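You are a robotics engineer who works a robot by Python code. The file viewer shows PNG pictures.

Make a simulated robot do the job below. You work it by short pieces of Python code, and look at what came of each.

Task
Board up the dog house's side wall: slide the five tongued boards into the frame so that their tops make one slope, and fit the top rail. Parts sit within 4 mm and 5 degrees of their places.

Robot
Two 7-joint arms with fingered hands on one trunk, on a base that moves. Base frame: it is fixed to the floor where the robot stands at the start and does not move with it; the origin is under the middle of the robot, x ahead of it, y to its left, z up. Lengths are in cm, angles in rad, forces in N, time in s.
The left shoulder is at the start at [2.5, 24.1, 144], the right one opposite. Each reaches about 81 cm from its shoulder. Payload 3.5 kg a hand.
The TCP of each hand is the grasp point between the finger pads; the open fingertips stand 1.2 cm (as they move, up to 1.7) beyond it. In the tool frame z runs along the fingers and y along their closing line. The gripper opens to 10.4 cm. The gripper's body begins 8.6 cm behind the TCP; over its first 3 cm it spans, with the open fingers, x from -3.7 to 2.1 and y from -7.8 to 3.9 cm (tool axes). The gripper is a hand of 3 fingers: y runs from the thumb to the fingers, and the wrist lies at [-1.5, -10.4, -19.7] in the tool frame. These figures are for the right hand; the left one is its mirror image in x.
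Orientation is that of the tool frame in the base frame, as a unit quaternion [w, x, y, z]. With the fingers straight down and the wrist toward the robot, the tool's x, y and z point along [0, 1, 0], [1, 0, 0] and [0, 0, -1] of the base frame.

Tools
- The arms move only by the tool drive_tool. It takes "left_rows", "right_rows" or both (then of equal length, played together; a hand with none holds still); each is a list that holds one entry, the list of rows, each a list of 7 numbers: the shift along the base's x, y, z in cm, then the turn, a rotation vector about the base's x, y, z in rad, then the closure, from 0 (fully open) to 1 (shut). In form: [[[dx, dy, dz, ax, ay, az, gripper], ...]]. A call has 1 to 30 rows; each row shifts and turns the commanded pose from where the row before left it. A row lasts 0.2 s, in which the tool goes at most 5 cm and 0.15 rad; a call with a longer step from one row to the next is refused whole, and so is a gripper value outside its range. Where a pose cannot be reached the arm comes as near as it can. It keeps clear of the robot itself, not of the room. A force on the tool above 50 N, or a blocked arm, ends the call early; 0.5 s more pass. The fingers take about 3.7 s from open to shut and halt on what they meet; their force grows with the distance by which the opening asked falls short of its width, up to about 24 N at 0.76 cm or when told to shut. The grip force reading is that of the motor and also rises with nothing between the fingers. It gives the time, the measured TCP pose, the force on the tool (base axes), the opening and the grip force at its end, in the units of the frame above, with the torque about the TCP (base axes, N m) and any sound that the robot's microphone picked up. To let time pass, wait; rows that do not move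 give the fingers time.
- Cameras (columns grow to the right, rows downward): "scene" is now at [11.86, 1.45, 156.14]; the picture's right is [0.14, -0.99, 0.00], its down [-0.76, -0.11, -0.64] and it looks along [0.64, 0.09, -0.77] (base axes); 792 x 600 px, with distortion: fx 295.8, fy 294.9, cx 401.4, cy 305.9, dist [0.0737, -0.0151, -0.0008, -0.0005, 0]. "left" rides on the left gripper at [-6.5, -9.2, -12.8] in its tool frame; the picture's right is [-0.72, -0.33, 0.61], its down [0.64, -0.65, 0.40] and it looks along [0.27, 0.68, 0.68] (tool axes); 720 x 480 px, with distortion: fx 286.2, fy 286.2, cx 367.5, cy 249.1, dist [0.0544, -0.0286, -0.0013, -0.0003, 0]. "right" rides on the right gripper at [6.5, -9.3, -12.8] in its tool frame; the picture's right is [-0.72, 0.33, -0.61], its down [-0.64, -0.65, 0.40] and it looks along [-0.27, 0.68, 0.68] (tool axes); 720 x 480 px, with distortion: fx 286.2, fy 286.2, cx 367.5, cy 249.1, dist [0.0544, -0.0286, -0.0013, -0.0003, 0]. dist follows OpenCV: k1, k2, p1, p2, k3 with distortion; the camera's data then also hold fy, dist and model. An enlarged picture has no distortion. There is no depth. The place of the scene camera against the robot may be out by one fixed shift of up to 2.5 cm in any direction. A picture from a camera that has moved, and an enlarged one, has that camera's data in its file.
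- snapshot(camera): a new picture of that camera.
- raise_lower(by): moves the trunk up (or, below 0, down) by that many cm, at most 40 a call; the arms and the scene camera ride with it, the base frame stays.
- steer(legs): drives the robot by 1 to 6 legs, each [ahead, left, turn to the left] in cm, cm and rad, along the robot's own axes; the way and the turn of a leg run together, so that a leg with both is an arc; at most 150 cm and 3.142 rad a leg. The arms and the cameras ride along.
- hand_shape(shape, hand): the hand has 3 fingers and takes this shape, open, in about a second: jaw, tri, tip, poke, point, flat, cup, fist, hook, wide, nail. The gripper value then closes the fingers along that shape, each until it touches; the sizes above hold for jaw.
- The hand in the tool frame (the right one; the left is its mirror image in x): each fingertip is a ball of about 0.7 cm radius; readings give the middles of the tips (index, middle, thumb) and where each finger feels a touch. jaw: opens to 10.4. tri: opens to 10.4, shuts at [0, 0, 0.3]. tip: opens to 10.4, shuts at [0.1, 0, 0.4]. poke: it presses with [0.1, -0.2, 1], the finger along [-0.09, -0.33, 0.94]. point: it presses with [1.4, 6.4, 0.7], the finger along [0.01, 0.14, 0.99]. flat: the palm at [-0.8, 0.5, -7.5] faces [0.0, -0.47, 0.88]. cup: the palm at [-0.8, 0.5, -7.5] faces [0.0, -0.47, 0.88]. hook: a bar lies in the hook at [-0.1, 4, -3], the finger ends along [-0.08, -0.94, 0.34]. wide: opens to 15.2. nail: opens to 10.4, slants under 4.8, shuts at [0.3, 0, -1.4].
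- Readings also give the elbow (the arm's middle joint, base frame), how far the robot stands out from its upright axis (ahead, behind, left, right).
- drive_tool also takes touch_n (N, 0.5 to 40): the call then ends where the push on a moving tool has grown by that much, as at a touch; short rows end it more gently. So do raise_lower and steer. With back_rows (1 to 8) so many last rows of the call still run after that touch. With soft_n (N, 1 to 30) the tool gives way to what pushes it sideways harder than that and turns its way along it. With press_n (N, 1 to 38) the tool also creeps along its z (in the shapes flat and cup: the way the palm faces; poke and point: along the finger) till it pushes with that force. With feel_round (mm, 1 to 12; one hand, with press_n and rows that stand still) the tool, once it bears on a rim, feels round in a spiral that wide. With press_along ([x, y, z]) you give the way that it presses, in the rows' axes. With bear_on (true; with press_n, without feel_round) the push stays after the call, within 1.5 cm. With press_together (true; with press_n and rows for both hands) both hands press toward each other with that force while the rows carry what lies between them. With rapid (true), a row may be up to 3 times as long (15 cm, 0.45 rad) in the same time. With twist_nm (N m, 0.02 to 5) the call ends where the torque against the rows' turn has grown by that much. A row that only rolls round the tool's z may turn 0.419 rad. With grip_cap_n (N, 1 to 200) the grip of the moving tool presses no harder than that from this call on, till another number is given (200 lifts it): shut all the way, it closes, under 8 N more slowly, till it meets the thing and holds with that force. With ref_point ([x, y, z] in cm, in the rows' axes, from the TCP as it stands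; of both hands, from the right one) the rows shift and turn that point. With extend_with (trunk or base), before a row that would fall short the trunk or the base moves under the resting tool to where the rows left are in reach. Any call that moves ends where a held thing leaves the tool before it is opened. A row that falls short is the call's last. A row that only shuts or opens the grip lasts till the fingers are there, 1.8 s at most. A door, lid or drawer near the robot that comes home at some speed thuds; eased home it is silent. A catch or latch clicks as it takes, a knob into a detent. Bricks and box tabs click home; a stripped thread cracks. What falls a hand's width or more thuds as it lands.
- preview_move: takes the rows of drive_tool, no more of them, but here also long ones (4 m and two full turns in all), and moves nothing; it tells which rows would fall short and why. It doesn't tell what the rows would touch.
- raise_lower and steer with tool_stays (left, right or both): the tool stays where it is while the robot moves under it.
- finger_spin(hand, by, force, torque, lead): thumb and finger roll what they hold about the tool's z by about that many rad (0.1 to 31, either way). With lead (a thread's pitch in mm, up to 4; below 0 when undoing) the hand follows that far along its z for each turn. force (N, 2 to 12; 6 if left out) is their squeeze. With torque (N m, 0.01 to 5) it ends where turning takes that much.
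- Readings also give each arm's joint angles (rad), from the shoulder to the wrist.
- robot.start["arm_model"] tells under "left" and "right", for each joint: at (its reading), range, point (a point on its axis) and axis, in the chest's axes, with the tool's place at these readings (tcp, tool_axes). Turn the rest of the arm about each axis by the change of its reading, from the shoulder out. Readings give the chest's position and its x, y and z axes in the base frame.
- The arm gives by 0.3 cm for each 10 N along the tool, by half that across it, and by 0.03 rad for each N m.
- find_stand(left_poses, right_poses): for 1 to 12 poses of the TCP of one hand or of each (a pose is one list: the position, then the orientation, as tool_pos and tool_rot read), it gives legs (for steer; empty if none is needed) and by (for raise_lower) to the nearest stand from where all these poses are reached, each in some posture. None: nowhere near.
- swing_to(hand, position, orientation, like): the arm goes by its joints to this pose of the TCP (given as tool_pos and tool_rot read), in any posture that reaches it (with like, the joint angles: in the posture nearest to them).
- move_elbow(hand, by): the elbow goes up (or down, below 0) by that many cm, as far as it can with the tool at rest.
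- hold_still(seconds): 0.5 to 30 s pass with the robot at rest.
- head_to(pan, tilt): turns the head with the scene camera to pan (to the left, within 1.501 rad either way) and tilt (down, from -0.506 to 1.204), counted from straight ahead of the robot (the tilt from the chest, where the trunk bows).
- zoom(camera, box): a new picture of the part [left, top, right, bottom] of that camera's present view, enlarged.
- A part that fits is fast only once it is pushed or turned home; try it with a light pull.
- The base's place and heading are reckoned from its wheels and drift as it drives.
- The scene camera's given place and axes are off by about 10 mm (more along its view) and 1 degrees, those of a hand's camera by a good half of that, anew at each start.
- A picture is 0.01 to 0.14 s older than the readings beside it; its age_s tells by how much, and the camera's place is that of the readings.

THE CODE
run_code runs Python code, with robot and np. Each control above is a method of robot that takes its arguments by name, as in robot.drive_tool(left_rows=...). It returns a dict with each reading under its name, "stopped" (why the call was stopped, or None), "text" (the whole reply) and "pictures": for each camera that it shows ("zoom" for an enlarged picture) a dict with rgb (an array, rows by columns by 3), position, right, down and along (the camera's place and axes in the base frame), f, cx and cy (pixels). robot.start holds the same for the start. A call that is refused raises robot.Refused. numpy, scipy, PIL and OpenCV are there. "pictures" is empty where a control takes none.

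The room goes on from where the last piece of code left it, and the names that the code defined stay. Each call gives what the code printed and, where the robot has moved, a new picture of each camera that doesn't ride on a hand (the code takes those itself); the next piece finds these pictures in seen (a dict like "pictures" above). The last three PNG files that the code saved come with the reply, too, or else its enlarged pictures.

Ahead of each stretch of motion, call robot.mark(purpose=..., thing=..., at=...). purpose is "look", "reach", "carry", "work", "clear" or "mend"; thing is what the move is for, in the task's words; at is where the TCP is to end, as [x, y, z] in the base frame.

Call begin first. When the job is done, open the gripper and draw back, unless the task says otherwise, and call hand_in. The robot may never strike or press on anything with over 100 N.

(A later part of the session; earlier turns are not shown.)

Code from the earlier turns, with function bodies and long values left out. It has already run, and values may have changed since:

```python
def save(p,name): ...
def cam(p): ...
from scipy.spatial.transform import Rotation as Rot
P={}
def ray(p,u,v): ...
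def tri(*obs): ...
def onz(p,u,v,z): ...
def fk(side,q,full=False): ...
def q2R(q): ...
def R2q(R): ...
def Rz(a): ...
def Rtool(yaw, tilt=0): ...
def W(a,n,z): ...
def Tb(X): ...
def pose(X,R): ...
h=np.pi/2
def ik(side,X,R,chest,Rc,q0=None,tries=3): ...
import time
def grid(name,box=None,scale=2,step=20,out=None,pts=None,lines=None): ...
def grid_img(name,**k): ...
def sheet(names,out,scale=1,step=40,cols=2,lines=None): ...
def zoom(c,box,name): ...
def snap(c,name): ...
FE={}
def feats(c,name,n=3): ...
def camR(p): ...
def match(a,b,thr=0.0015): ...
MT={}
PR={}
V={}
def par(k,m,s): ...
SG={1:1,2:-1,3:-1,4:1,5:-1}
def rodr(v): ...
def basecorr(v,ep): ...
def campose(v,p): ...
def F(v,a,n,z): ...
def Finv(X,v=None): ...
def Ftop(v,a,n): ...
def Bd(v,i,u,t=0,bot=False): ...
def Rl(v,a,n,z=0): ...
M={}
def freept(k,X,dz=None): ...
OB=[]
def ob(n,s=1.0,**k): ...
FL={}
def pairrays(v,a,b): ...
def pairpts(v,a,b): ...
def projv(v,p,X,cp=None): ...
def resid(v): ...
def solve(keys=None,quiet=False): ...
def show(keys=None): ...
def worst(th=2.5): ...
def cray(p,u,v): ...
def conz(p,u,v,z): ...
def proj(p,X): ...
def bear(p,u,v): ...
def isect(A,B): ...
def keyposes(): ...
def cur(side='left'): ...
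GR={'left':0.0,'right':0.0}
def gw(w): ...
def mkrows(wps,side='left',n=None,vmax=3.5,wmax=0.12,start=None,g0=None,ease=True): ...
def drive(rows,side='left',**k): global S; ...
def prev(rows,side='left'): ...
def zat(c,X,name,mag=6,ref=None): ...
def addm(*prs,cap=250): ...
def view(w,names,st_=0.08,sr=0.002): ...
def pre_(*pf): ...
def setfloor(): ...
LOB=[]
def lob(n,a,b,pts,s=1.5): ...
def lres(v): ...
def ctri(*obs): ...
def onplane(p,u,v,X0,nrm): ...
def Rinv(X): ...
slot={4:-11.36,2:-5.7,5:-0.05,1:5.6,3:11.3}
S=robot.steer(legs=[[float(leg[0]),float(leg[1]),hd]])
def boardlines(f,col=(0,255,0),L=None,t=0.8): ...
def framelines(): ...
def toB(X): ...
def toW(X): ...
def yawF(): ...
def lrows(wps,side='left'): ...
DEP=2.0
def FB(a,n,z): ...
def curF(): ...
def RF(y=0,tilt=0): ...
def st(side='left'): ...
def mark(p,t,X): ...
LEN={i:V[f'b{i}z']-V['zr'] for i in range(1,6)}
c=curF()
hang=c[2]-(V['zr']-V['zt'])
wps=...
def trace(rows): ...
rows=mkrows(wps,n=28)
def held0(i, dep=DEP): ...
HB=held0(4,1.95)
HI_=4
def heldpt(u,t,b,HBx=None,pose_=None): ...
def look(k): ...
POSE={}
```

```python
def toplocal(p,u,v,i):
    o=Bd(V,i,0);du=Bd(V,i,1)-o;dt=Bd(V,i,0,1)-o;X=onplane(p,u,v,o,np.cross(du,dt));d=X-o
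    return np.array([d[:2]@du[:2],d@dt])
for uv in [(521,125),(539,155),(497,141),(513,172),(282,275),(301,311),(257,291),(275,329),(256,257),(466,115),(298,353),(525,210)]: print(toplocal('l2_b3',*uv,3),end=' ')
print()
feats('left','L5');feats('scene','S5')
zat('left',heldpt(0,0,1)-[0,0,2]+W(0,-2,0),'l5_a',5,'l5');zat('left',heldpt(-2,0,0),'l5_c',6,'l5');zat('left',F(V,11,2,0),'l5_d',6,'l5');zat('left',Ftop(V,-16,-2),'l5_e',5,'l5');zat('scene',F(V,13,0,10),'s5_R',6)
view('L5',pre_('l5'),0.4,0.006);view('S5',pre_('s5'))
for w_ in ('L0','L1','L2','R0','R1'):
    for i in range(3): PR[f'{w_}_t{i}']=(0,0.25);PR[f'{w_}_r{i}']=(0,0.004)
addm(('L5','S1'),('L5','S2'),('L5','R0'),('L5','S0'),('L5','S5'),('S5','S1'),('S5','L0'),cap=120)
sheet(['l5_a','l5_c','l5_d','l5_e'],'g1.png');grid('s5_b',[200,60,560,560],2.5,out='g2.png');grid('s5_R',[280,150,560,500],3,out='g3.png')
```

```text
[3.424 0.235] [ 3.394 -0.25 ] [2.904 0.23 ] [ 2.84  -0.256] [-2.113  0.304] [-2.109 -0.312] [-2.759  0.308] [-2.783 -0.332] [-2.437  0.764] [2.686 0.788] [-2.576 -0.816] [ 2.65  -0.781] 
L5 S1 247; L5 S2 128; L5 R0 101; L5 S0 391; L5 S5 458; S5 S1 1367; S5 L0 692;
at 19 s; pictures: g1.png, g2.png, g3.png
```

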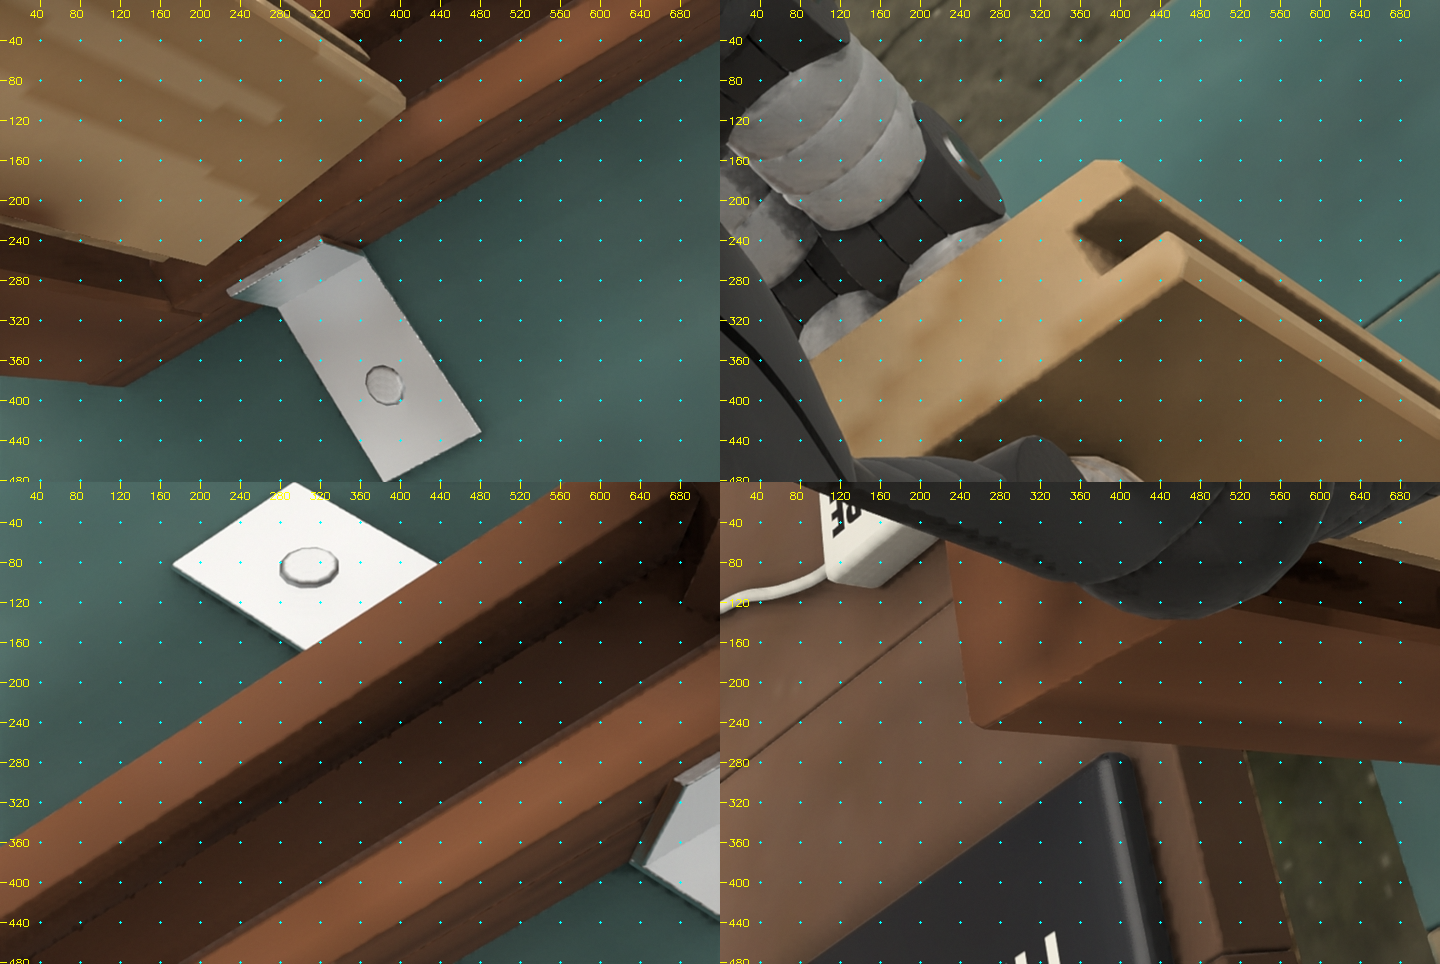

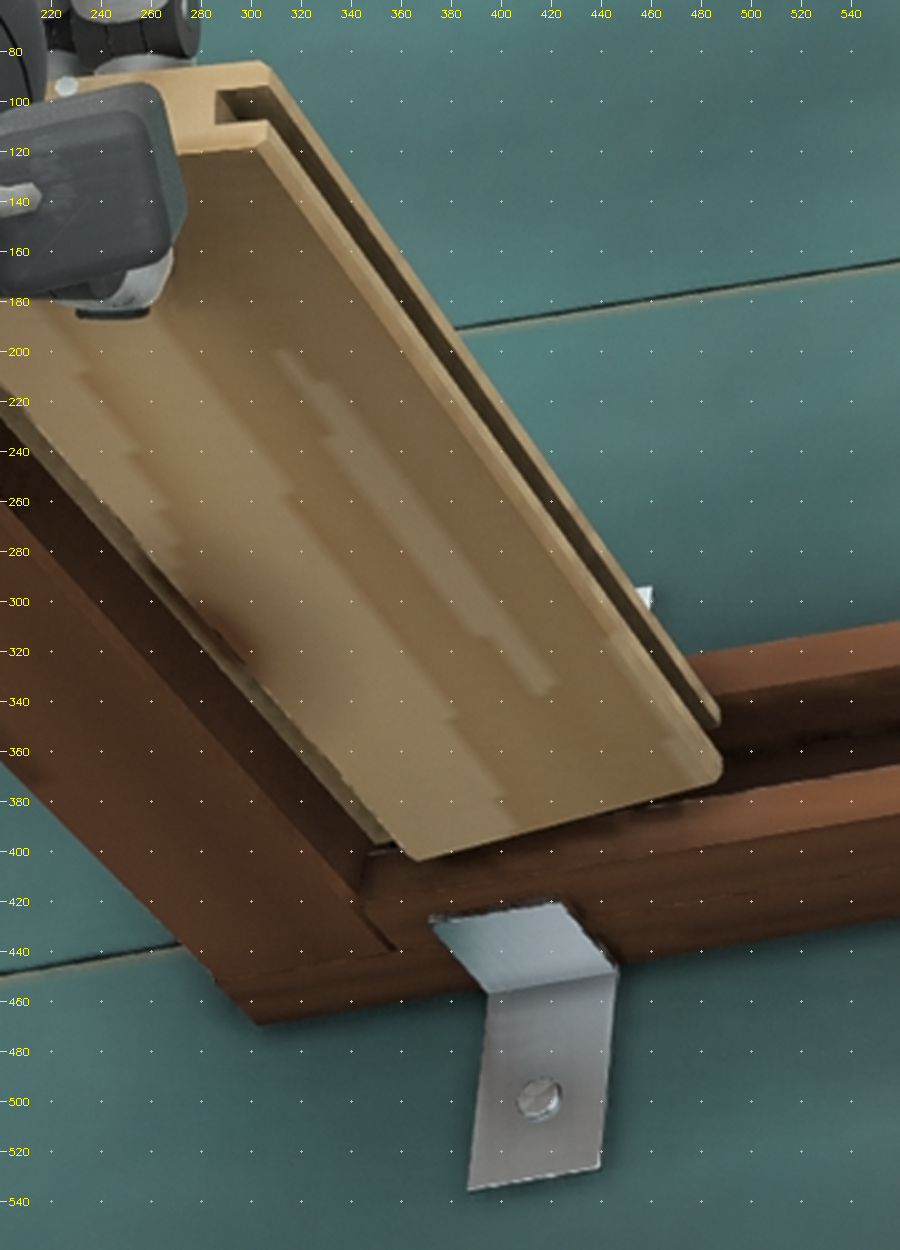

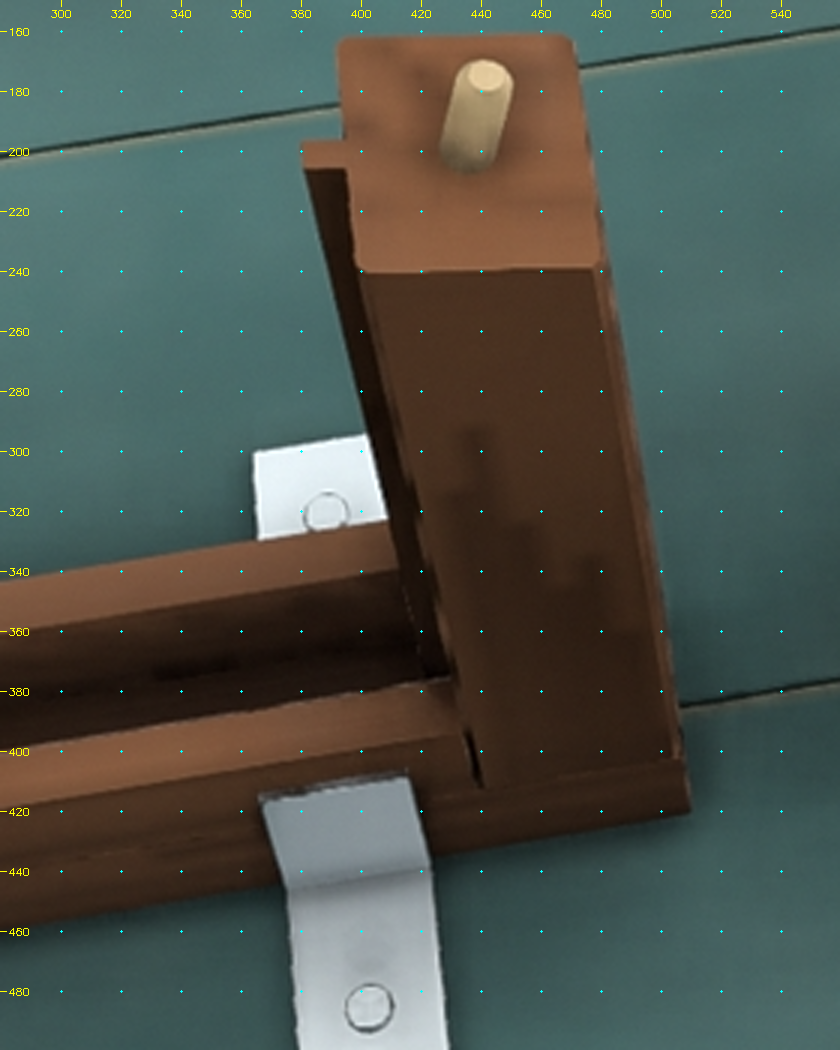

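```python
CH=0.12
def hpt(v,k,i,u,t,b):
    d=rodr([v[f'h{k}r{j}'] for j in range(3)])@np.array([-u,-t,-LEN[i] if b else v['sl']*u])
    return F(v,*(d+[v[f'h{k}t{j}'] for j in range(3)]))
def heldmodel(k,i,X0):
    for j in range(3): par(f'h{k}t{j}',X0[j],1.0);par(f'h{k}r{j}',0,0.15)
    w=V['w']/2;tl=V['tl'];gd=V['gd']
    for b,Bn in ((0,'t'),(1,'b')):
        for s,Sn in ((1,'n'),(-1,'f')):
            for nm,u,t in (('gb',-w+gd,.315),('gm',-w,.315),('R',-w+CH,.79),('L',w-CH,.79),('tt',w+tl,.245),('tr',w+.05,.245),('Rc',-w,.79-CH),('Lc',w+.03,.79-CH)):
                M[f'h{k}{Bn}{nm}{Sn}']=lambda v,u=u,t=t*s,b=b:hpt(v,k,i,u,t,b)
def hob(k,n,s=1.5,**kw): ob(n,s,**{f'h{k}{a}':uv for a,uv in kw.items()})
def hkeys(k): return [f'h{k}{c}{j}' for c in 'tr' for j in range(3)]
def vkeys(*ws): return [f'{w}_{c}{j}' for w in ws for c in 'tr' for j in range(3)]
def hrep(k,i):
    show(hkeys(k));w=V['w']/2
    for nm,u,b in (('tongue top',w+V['tl'],0),('groove top',-w,0),('tongue bottom',w+V['tl'],1),('groove bottom',-w,1)): print(nm,Finv(hpt(V,k,i,u,0,b)).round(2))
heldmodel(5,4,curF()+[0,0,2])
hob(5,'l5_c',2.5,tgbf=(353,229),tgbn=(388,277),tgmf=(418,184),tgmn=(448,231))
lob('l5_c','h5tRf','h5tLf',[(90,359),(370,162)],2.5);lob('l5_c','h5tRn','h5tLn',[(215,453),(460,280)],2.5)
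hob(5,'l5_a',2,bLn=(206,266),bRn=(405,110),bttn=(163,262))
ob('l5_a',1.5,k5=(481,431),Lbase=(123,387));ob('l5_d',2,k4=(172,82),k3=(295,0));ob('l5_e',5,Lon=(252,248))
hob(5,'s5_b',1,tgbf=(286,96),tgbn=(285.5,109),tgmf=(307,94.5),tgmn=(306,107.5),bLn=(366,403.5),bRn=(486,372.5),bttn=(350.5,397),bgmf=(487,350))
ob('s5_b',1,k5=(439.5,526),k6=(387,535.5),k7=(460.5,294),Lbase=(303,469))
ob('s5_R',1,Rd=(442,175),Rt=(380.7,201),k4=(364,300.5),Rbase=(510,420),Rif=(392,162),Rof=(470,161),Ron=(481,238),Rin=(398,240.5))
solve(hkeys(5)+vkeys('L5','S5'));hrep(5,4);show(vkeys('L5','S5'))
setfloor();t0=time.time();solve();print(time.time()-t0);hrep(5,4);show([k for k in PR if k[0] not in 'kh']);worst();st()
```

```text
cost 209.89055204992889 5385
h5t0 -10.228(0.040), h5t1 -0.833(0.069), h5t2 28.223(0.090), h5r0 -0.001(0.002), h5r1 -0.002(0.001), h5r2 0.105(0.005)
tongue top [-13.6   -1.19  29.06]
groove top [-7.46 -0.54 27.54]
tongue bottom [-13.56  -1.2    5.49]
groove bottom [-7.42 -0.56  5.5 ]
L5_t0 -0.641(0.018), L5_t1 -0.070(0.020), L5_t2 -0.063(0.032), L5_r0 0.000(0.000), L5_r1 -0.003(0.000), L5_r2 -0.000(0.000), S5_t0 -0.012(0.027), S5_t1 -0.007(0.027), S5_t2 -0.046(0.043), S5_r0 0.000(0.000), S5_r1 -0.000(0.000), S5_r2 0.000(0.000)
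cost 224.62580703586136 5654
10.091305494308472
h5t0 -10.247(0.049), h5t1 -0.791(0.074), h5t2 28.206(0.106), h5r0 -0.001(0.002), h5r1 -0.002(0.001), h5r2 0.104(0.005)
tongue top [-13.62  -1.14  29.04]
groove top [-7.48 -0.5  27.52]
tongue bottom [-13.57  -1.17   5.47]
groove bottom [-7.43 -0.53  5.48]
scene_t0 -0.477(0.146), scene_r0 0.006(0.001), scene_t1 -0.436(0.234), scene_r1 -0.005(0.003), scene_t2 -0.363(0.278), scene_r2 0.002(0.003), left_t0 -0.387(0.238), left_r0 -0.006(0.003), left_t1 -0.384(0.195), left_r1 0.000(0.003), left_t2 0.246(0.216), left_r2 -0.016(0.003), right_t0 -0.126(0.238), right_r0 -0.000(0.003), right_t1 0.563(0.205), right_r1 -0.010(0.003), right_t2 0.764(0.247), right_r2 0.002(0.004), zf 0.033(0.098), zt 72.213(0.186), sl 0.250(0.001), w 5.565(0.033), tl 0.605(0.018), gd 0.676(0.021), fx 40.486(0.201), fy 33.082(0.181), fth 0.725(0.004), g 14.195(0.034), pw 3.348(0.016), pd 3.922(0.024), H 22.160(0.060), dh 1.878(0.031), zr 73.377(0.186), rx 31.559(0.159), ry 13.638(0.155), rth 0.789(0.004), rz 74.429(0.192), rL 19.004(0.046), rw 3.962(0.027), rh 16.519(0.042), b1x 56.452(0.178), b1y 14.639(0.205), b1z 91.845(0.212), b1th -0.001(0.004), b2x 60.200(0.179), b2y 11.289(0.214), b2z 94.696(0.216), b2th -0.000(0.004), b3x 63.531(0.180), b3y 7.561(0.223), b3z 90.419(0.211), b3th 0.001(0.004), b4x 66.398(0.181), b4y 3.403(0.231), b4z 96.092(0.218), b4th 0.000(0.004), b5x 70.151(0.187), b5y 0.075(0.243), b5z 93.280(0.213), b5th 0.001(0.004), tcx 91.377(0.245), tcy 14.525(0.319), daR 15.888(0.042), daL 16.137(0.051), S0_t0 -0.149(0.070), S0_r0 -0.000(0.001), S0_t1 -0.021(0.069), S0_r1 0.000(0.001), S0_t2 0.003(0.046), S0_r2 0.000(0.001), L0_t0 -0.116(0.157), L0_r0 -0.001(0.002), L0_t1 -0.002(0.151), L0_r1 0.001(0.002), L0_t2 -0.054(0.134), L0_r2 0.002(0.002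), R0_t0 0.262(0.186), R0_r0 0.000(0.003), R0_t1 -0.046(0.190), R0_r1 0.001(0.003), R0_t2 -0.070(0.173), R0_r2 0.001(0.003), S1_t0 0.113(0.070), S1_r0 0.000(0.001), S1_t1 0.076(0.068), S1_r1 -0.000(0.001), S1_t2 0.008(0.045), S1_r2 0.000(0.001), L1_t0 0.158(0.151), L1_r0 -0.000(0.002), L1_t1 -0.294(0.145), L1_r1 0.001(0.002), L1_t2 0.109(0.134), L1_r2 0.001(0.002), R1_t0 -0.013(0.196), R1_r0 0.000(0.003), R1_t1 -0.248(0.189), R1_r1 0.002(0.003), R1_t2 -0.184(0.168), R1_r2 -0.000(0.003), e1x 0.115(0.094), e1y 0.199(0.101), e1th -0.001(0.002), S2_t0 0.011(0.058), S2_r0 0.000(0.001), S2_t1 0.016(0.058), S2_r1 0.000(0.001), S2_t2 0.012(0.047), S2_r2 -0.000(0.001), L2_t0 0.185(0.160), L2_r0 0.000(0.002), L2_t1 -0.105(0.160), L2_r1 -0.001(0.002), L2_t2 0.033(0.138), L2_r2 0.001(0.002), L5_t0 -0.575(0.213), L5_r0 -0.000(0.002), L5_t1 -0.228(0.201), L5_r1 -0.003(0.002), L5_t2 -0.043(0.137), L5_r2 0.000(0.002), S5_t0 -0.006(0.058), S5_r0 0.000(0.001), S5_t1 0.005(0.058), S5_r1 -0.000(0.001), S5_t2 -0.021(0.051), S5_r2 -0.000(0.001)
t 19.3 stop None | F [-10.09  -0.03  26.42] yaw -0.000 z [-0.    -0.004 -1.   ] | f(a,n,z) [ 0.4 -0.4 -0.9] tq [ 0.02 -0.01  0.  ] w 1.07 gf 23.8 q [-0.862, 0.363, 0.74, 1.958, 0.445, -0.836, 0.552]
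    left_touch [[-0.35, 0.95, 0.38], [1.01, 0.8, 0.33], [0.04, -0.75, 0.33]]
at 19 s; pictures: none, as the robot has not moved
```

```python
TH=yawF()
def dF(a=0,n=0,z=0): return W(a,n,z)
def rel(steps,g=None):
    """steps: (da,dn,dz,(ra,rn,rz),nrows) in frame axes"""
    rows=[];g=GR['left'] if g is None else g
    for s in steps:
        d=dF(*s[:3]);r_=dF(*s[3]) if s[3] is not None else np.zeros(3)
        rows+=[[float(a) for a in np.r_[d/s[4],r_/s[4],g]]]*s[4]
    return rows
drive(rel([(0.2,0.79,-0.5,(0,0,-0.104),3),(0,0,-2.2,None,6)]),touch_n=4)
HW=None
def predicted(k,i,X,rv=(0,0,0)):
    heldmodel(k,i,X)
    for j in range(3): V[f'h{k}t{j}']=X[j];V[f'h{k}r{j}']=rv[j]
def look(k,i,X,like=None):
    predicted(k,i,X);snap('left',f'l{k}');hp=lambda u,t,b:hpt(V,k,i,u,t,b)
    view(f'L{k}',[f'l{k}'],0.4,0.005)
    if like:
        for a,b in zip(vkeys(f'L{k}'),vkeys(like)): V[a]=V[b];PR[a]=(V[b],0.25 if '_t' in a else 0.003)
    s=SG[i]
    zat('left',hp(0,s*1.5,1),f'l{k}_a',4.5,f'l{k}');zat('left',hp(-2*s,0,0),f'l{k}_c',5,f'l{k}');zat('scene',hp(0,0,1)+[0,0,7],f's{k}_b',6)
    feats('left',f'L{k}');FE[f'L{k}']['p']['vw']=f'L{k}'
    for n in pre_(f'l{k}'): P[n]['vw']=f'L{k}'
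    view(f'S{k}',pre_(f's{k}'),0.05,0.001);POSE[k]=cur()
    return framelines()+boardlines(hp,(255,0,0),1)
LN=look(6,4,[-10.05,0,25.5],'L5')
sheet(['l6_a','l6_c'],'g1.png',lines=LN);sheet(['l6_a','l6_c'],'g2.png');grid('s6_b',[100,60,560,560],2.5,out='g3.png')
```

```text
t 21.6 stop None | F [-9.75  0.66 23.52] yaw -0.100 z [-0.    -0.004 -1.   ] | f(a,n,z) [ 0.9  0.1 -0.6] tq [ 0.   -0.04  0.06] w 0.95 gf 23.8 q [-0.848, 0.419, 0.674, 1.838, 0.503, -0.71, 0.459]
    left_touch [[-0.21, 0.86, 0.3], [0.95, 0.79, 0.4], [0.2, -0.84, 0.28]]
at 22 s; pictures: scene, g1.png, g2.png, g3.png
```

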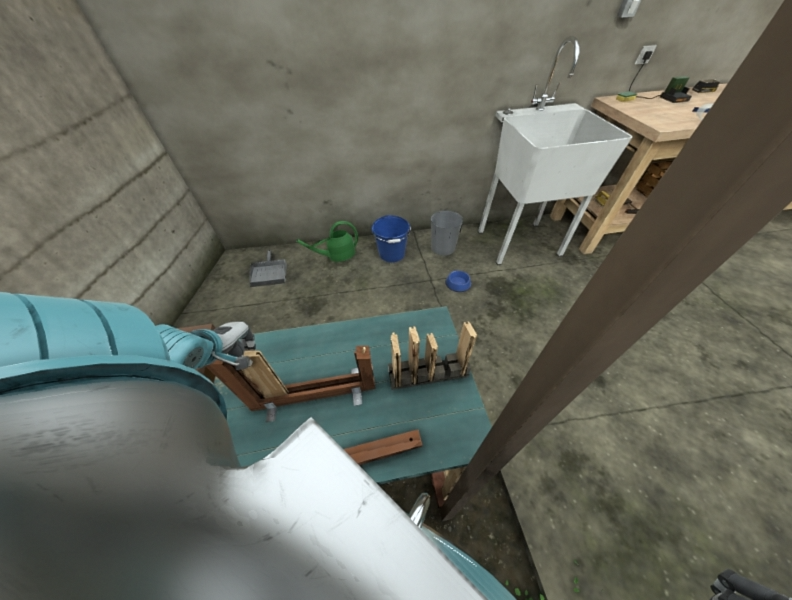

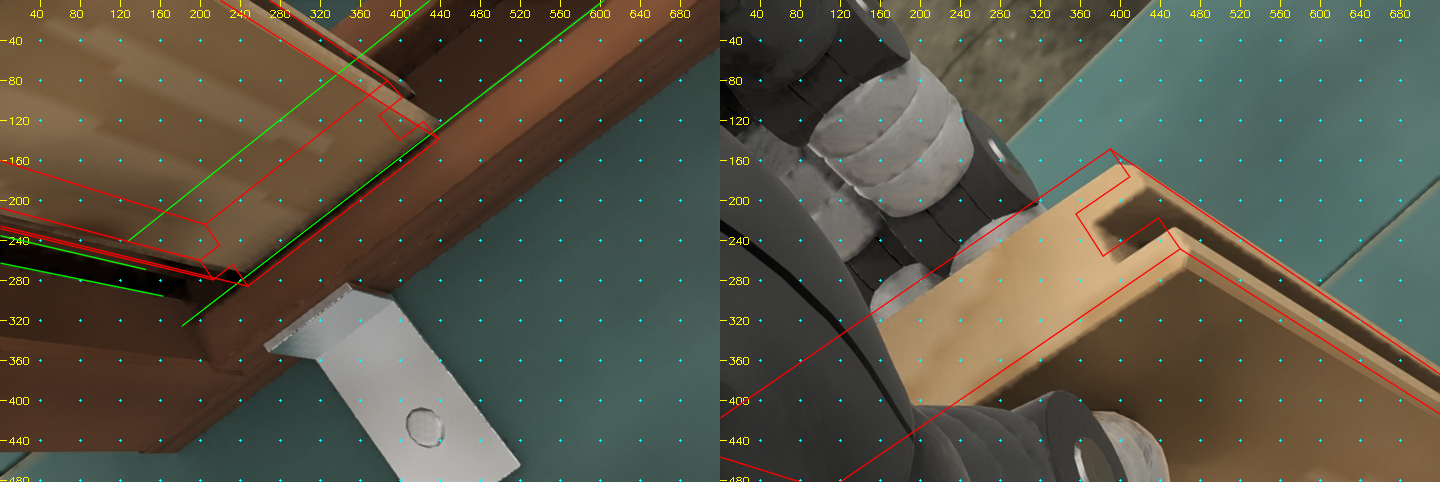

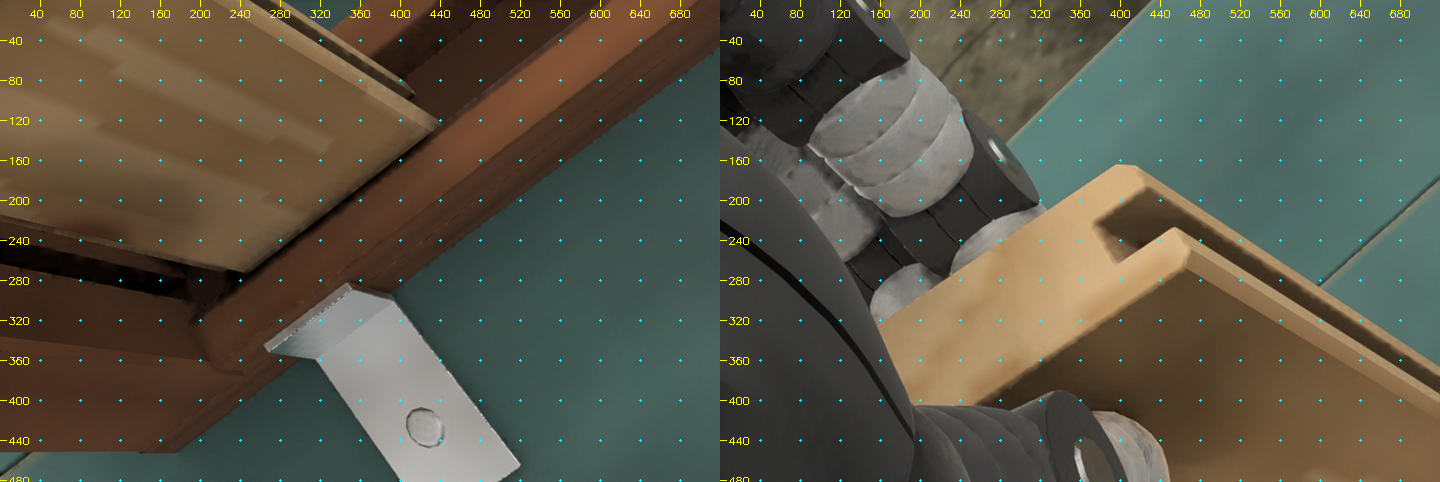

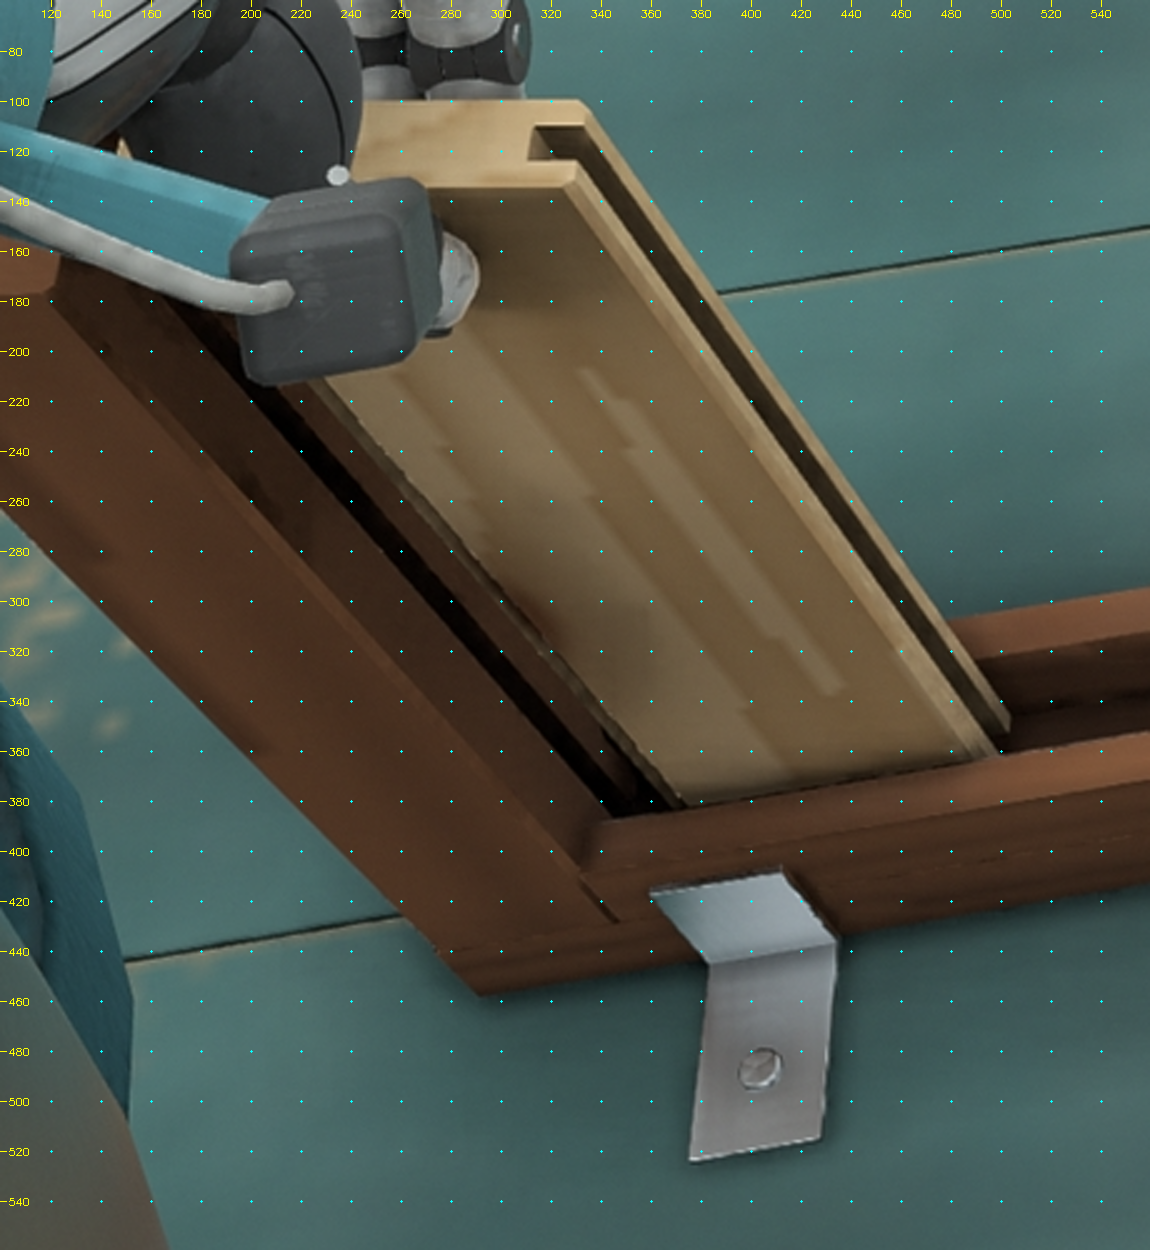

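```python
def local_solve(k,keys,refs=('L5','S5','S1')):
    global OB,MT,LOB,FL
    bak=(OB,MT,LOB,FL)
    try:
        mine=lambda n:n.split('_')[0][1:]==str(k)
        OB=[o for o in OB if mine(o[0])];LOB=[o for o in LOB if mine(o[0])];FL={}
        if k not in LM:
            MT={}
            if f'L{k}' in FE: addm(*[(f'L{k}',r_) for r_ in refs],cap=150)
            LM[k]=MT
        MT=LM[k];solve(keys);setfloor();solve(keys);worst()
    finally: OB,MT,LOB,FL=bak
LM={}
hob(6,'l6_c',2.5,tgbf=(372,223),tgbn=(400,264),tgmf=(429,186),tgmn=(454,226))
lob('l6_c','h6tRf','h6tLf',[(160,323),(392,166)],2.5);lob('l6_c','h6tRn','h6tLn',[(256,404),(464,268)],2.5)
hob(6,'l6_a',2,bLn=(245,273),bRn=(436,131))
ob('l6_a',1.5,k5=(521,466),Lbase=(177,454))
hob(6,'s6_b',1,tgbf=(313.5,110),tgbn=(310.5,123.5),tgmf=(333.5,109.5),tgmn=(330.5,123.5),bgmf=(503,353))
lob('s6_b','h6tRf','h6tLf',[(246,99.5),(330,99.3)],0.8);lob('s6_b','h6tRn','h6tLn',[(272,134),(324,134)],0.8)
ob('s6_b',1,k5=(427.5,514),k6=(375,523.5),Lbase=(291.5,458))
local_solve(6,hkeys(6)+vkeys('L6','S6'));hrep(6,4);show(vkeys('L6','S6'));print(S['left_fingertips'])
```

```text
L6 L5 522; L6 S5 411; L6 S1 202; cost 48.33294794381645 508
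cost 48.33294760779858 508
l6_a h6bLn [ 6.58  -3.087]
s6_b h6bgmf [-1.746 -4.037]
h6t0 -10.005(0.055), h6t1 0.076(0.103), h6t2 25.373(0.148), h6r0 0.008(0.003), h6r1 -0.003(0.002), h6r2 -0.024(0.007)
tongue top [-13.39   0.15  26.21]
groove top [-7.22  0.01 24.69]
tongue bottom [-13.32   0.34   2.64]
groove bottom [-7.15  0.19  2.65]
L6_t0 -0.474(0.023), L6_t1 -0.165(0.032), L6_t2 0.058(0.055), L6_r0 -0.000(0.000), L6_r1 -0.001(0.000), L6_r2 0.000(0.000), S6_t0 0.006(0.044), S6_t1 -0.005(0.046), S6_t2 -0.004(0.048), S6_r0 0.000(0.001), S6_r1 -0.000(0.001), S6_r2 -0.000(0.001)
[[-0.15, 1.12, 0.25], [1.12, 1.19, 0.4], [0.1, -1.34, 0.29]]
at 22 s; pictures: none, as the robot has not moved
```

```python
OB[:]=[o for o in OB if not o[1].startswith('h6b')]
lob('s6_b','h6tRcf','h6bRcf',[(388.5,177),(482.5,310),(502,340)],1)
lob('s6_b','h6tgmn','h6bgmn',[(497,358)],1)
lob('l6_a','h6tgmn','h6bgmn',[(244,0),(437,122)],2)
lob('l6_a','h6tRcf','h6bRcf',[(272,0),(412,91)],2)
local_solve(6,hkeys(6)+vkeys('L6','S6'));hrep(6,4)
def bright(name,box,scale,out,gam=0.55,lines=None,step=20):
    P['_b']=dict(P[name]);P['_b']['rgb']=(255*(P[name]['rgb']/255.)**gam).astype(np.uint8);grid('_b',box,scale,step,out=out,lines=lines)
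LN=framelines()+boardlines(lambda u,t,b:hpt(V,6,4,u,t,b),(255,0,0),1)
bright('l6_a',[100,0,520,380],2.5,'g1.png',lines=LN);bright('l6_a',[100,0,520,380],2.5,'g2.png');bright('s6_b',[280,260,560,440],4,'g3.png',lines=LN)
```

```text
cost 42.19340242958667 510
cost 42.1934023906003 510
h6t0 -10.015(0.059), h6t1 0.094(0.114), h6t2 25.349(0.161), h6r0 0.021(0.007), h6r1 0.003(0.003), h6r2 -0.025(0.008)
tongue top [-13.4    0.16  26.2 ]
groove top [-7.23  0.04 24.65]
tongue bottom [-13.46   0.65   2.64]
groove bottom [-7.29  0.49  2.62]
at 22 s; pictures: g1.png, g2.png, g3.png
```

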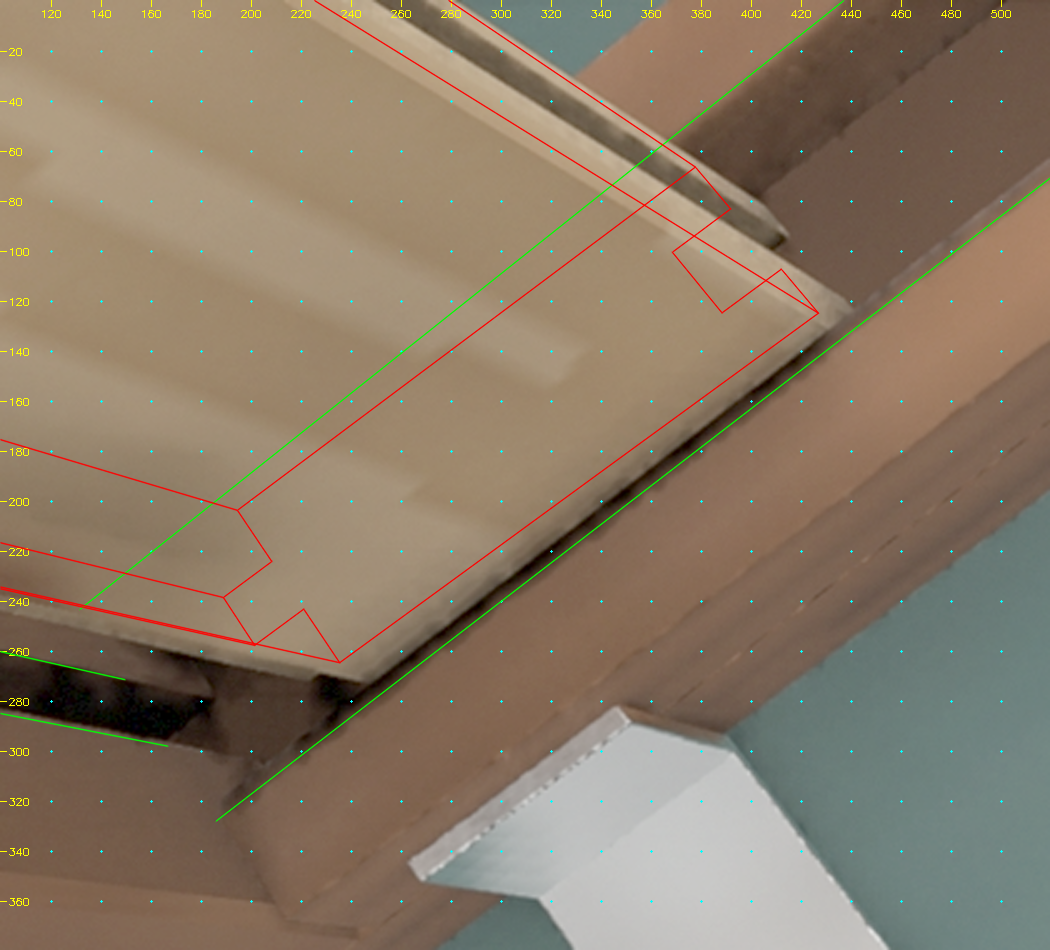

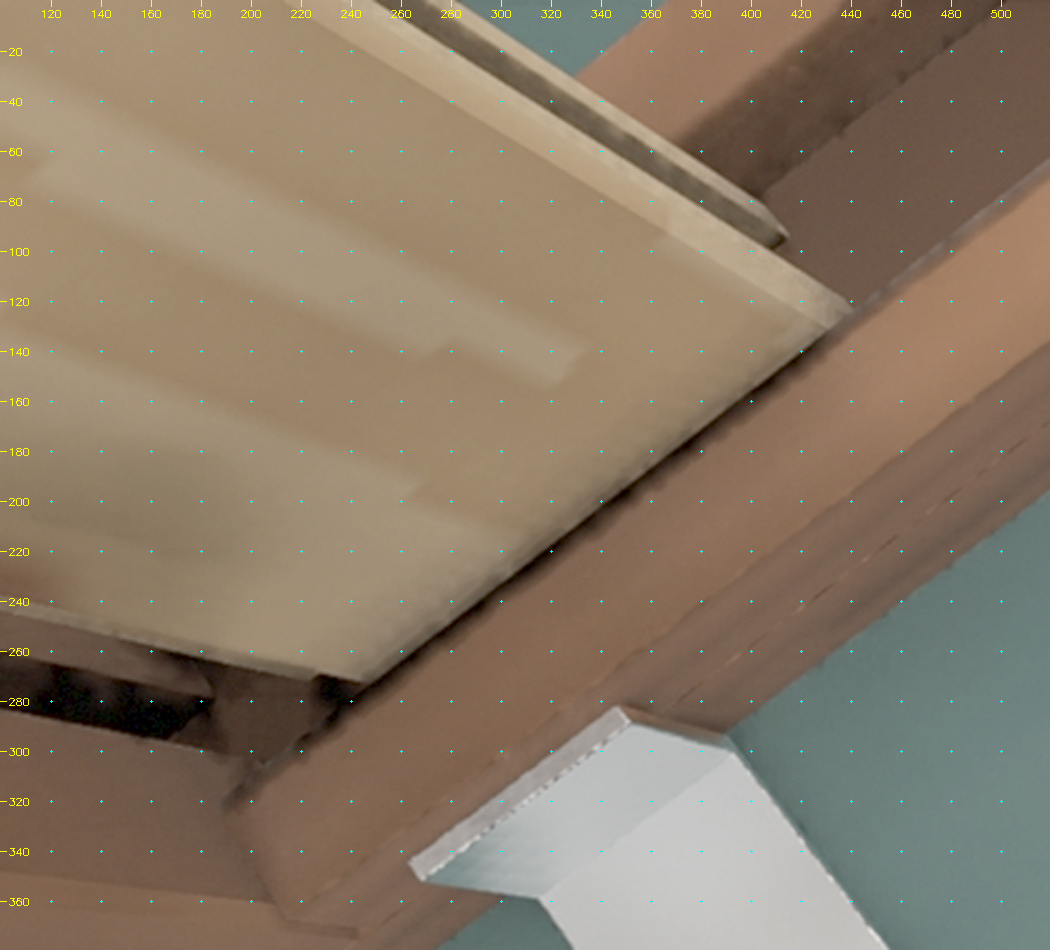

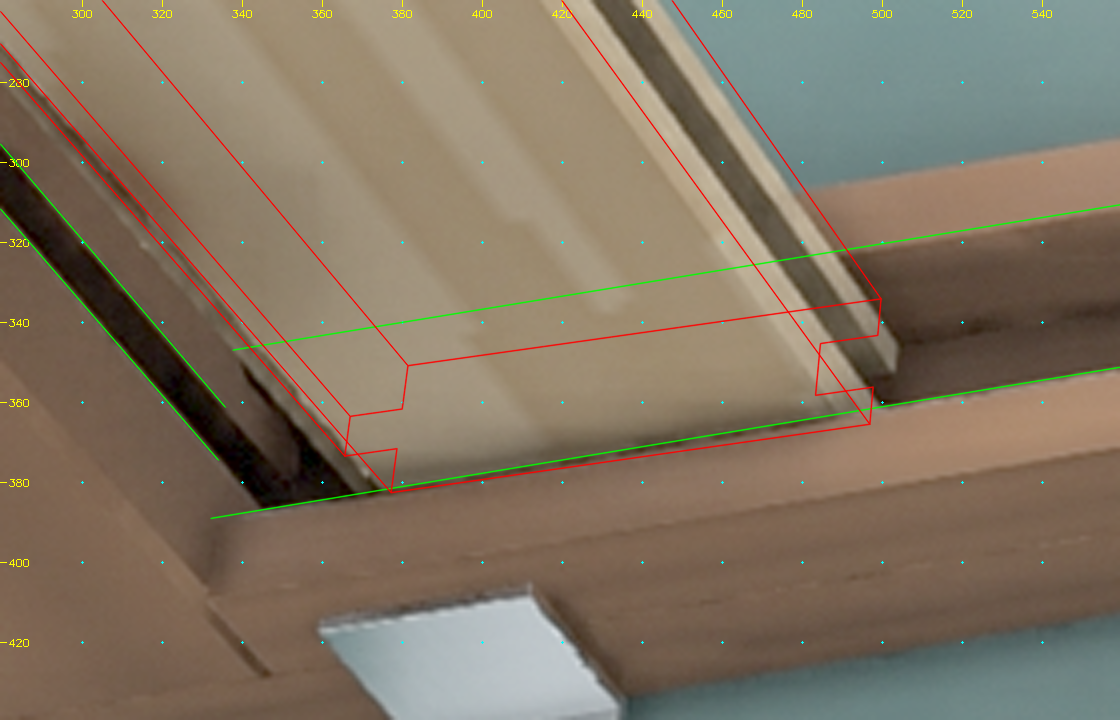

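```python
def onF(p,u,v,ax,val):
    e=np.zeros(3);e[ax]=1;return Finv(onplane(p,u,v,F(V,*(e*val)),F(V,*e)-F(V,0,0,0)))
print('groove far edge at floor',onF('l6_a',185,279,0,-V['g']),'near',onF('l6_a',193,303,0,-V['g']))
for z_ in (1.2,2.0,2.25):
    print(z_,'groove far/near',onF('l6_a',185,279,2,z_),onF('l6_a',193,303,2,z_),'far wall',onF('l6_a',403,77,2,z_),onF('s6_b',520,343,2,z_),onF('l5_d',400,218,2,z_),onF('l1_p2',330,298,2,z_))
print('near lip',onF('l6_a',500,78,2,4.45),onF('s6_b',520,357,2,4.45),onF('l1_p2',380,262,2,4.45))
for z_ in (2.3,2.57,2.9):
    print(z_,'tongue near corner',onF('l6_a',222,271,2,z_),'near L',onF('l6_a',247,272,2,z_),'mouth far',onF('l6_a',414,95,2,z_),onF('s6_b',503,353,2,z_))
zat('left',F(V,-13,0,3),'l6_z',6,'l6');P['l6_z']['vw']='L6'
bright('l6_z',[200,120,500,340],4,'g1.png',0.5)
```

```text
groove far edge at floor [-14.195   0.339   2.301] near [-14.195  -0.329   2.869]
1.2 groove far/near [-14.509   0.643   1.2  ] [-14.679   0.107   1.2  ] far wall [-7.1    1.192  1.2  ] [-6.711  1.402  1.2  ] [10.529  1.505  1.2  ] [10.778  1.008  1.2  ]
2.0 groove far/near [-14.281   0.422   2.   ] [-14.447  -0.102   2.   ] far wall [-7.039  0.958  2.   ] [-6.466  0.985  2.   ] [10.226  1.277  2.   ] [10.676  0.893  2.   ]
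2.25 groove far/near [-14.209   0.353   2.25 ] [-14.374  -0.167   2.25 ] far wall [-7.02   0.885  2.25 ] [-6.389  0.855  2.25 ] [10.131  1.206  2.25 ] [10.644  0.857  2.25 ]
near lip [-5.344 -0.935  4.45 ] [-5.674 -1.006  4.45 ] [10.712 -0.923  4.45 ]
2.3 tongue near corner [-13.313  -0.019   2.3  ] near L [-12.82   -0.362   2.3  ] mouth far [-7.103  0.425  2.3  ] [-7.155  0.451  2.3  ]
2.57 tongue near corner [-13.243  -0.09    2.57 ] near L [-12.754  -0.431   2.57 ] mouth far [-7.082  0.349  2.57 ] [-7.069  0.312  2.57 ]
2.9 tongue near corner [-13.157  -0.178   2.9  ] near L [-12.673  -0.516   2.9  ] mouth far [-7.056  0.257  2.9  ] [-6.965  0.142  2.9  ]
at 22 s; pictures: g1.png
```

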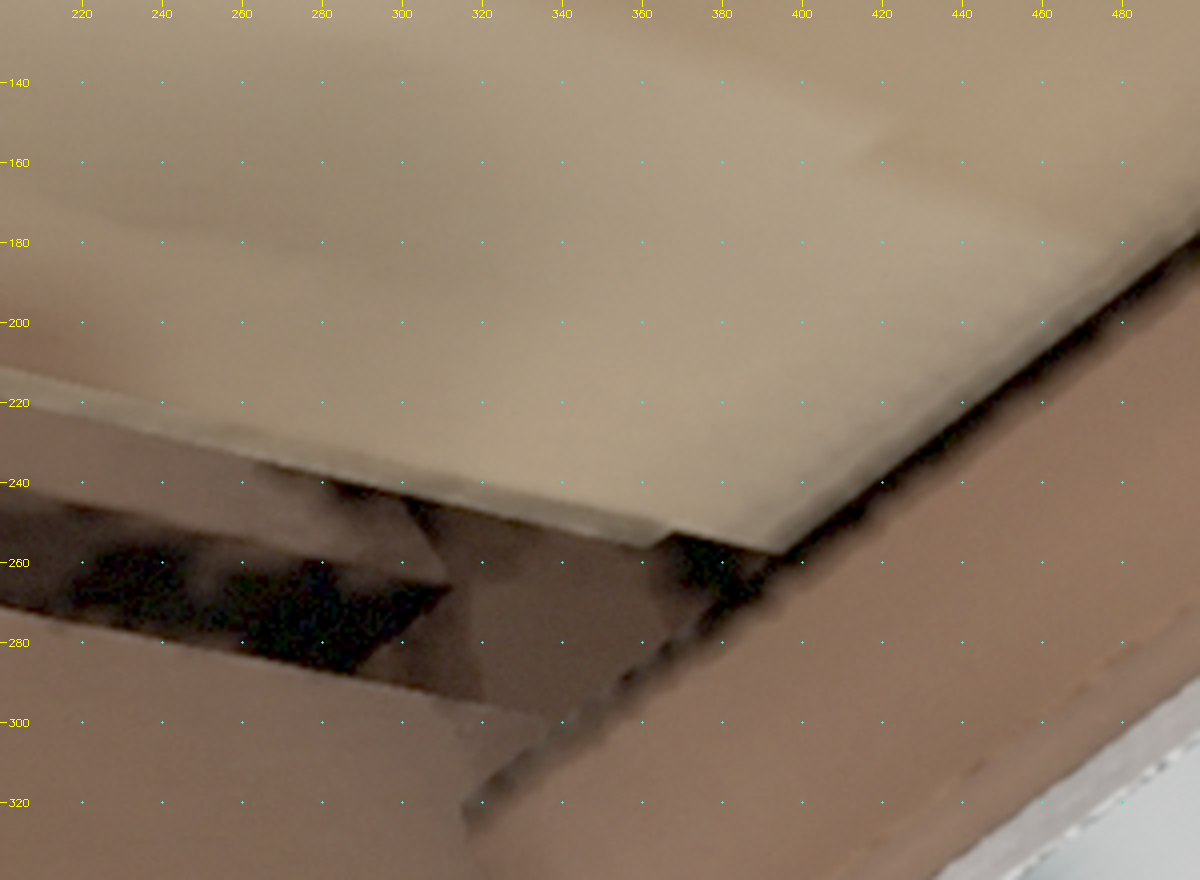

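```python
mark('work','the tallest board',cur()[0]+dF(-1.4,0,-0.3))
drive(rel([(-0.45,-0.08,-0.15,(0,0,0.025),2),(-1.1,0,0,None,7),(0,0,0,None,3)]),touch_n=4)
def qlook(k,i,X,like):
    predicted(k,i,X);snap('left',f'l{k}');hp=lambda u,t,b:hpt(V,k,i,u,t,b)
    view(f'L{k}',[f'l{k}'],0.4,0.005)
    for a,b in zip(vkeys(f'L{k}'),vkeys(like)): V[a]=V[b];PR[a]=(V[b],0.25 if '_t' in a else 0.003)
    s=SG[i]
    zat('left',hp(0,s*1.5,1),f'l{k}_a',4.5,f'l{k}');zat('left',hp(0,0,0)-[0,0,3],f'l{k}_c',2.5,f'l{k}');zat('scene',hp(0,0,1)+[0,0,10],f's{k}_b',6)
    for n in pre_(f'l{k}'): P[n]['vw']=f'L{k}'
    POSE[k]=cur()
    return framelines()+boardlines(hp,(255,0,0),1)
LN=qlook(7,4,[-11.4,0,25.1],'L6')
sheet(['l7_a','l7_c','s7_b'],'g1.png',lines=LN);bright('l7_a',None,1.8,'g2.png',step=40);bright('s7_b',[60,60,620,560],2,'g3.png',0.7)
```

```text
t 24.2 stop None | F [-11.06   0.71  23.55] yaw -0.080 z [ 0.002 -0.006 -1.   ] | f(a,n,z) [ 3.5 -0.6 -2.2] tq [-0.06  0.    0.03] w 0.93 gf 24.1 q [-0.867, 0.426, 0.689, 1.81, 0.536, -0.684, 0.45]
    left_touch [[-0.21, 0.88, 0.22], [0.99, 0.8, 0.41], [0.25, -0.88, 0.31]]
at 24 s; pictures: scene, g1.png, g2.png, g3.png
```

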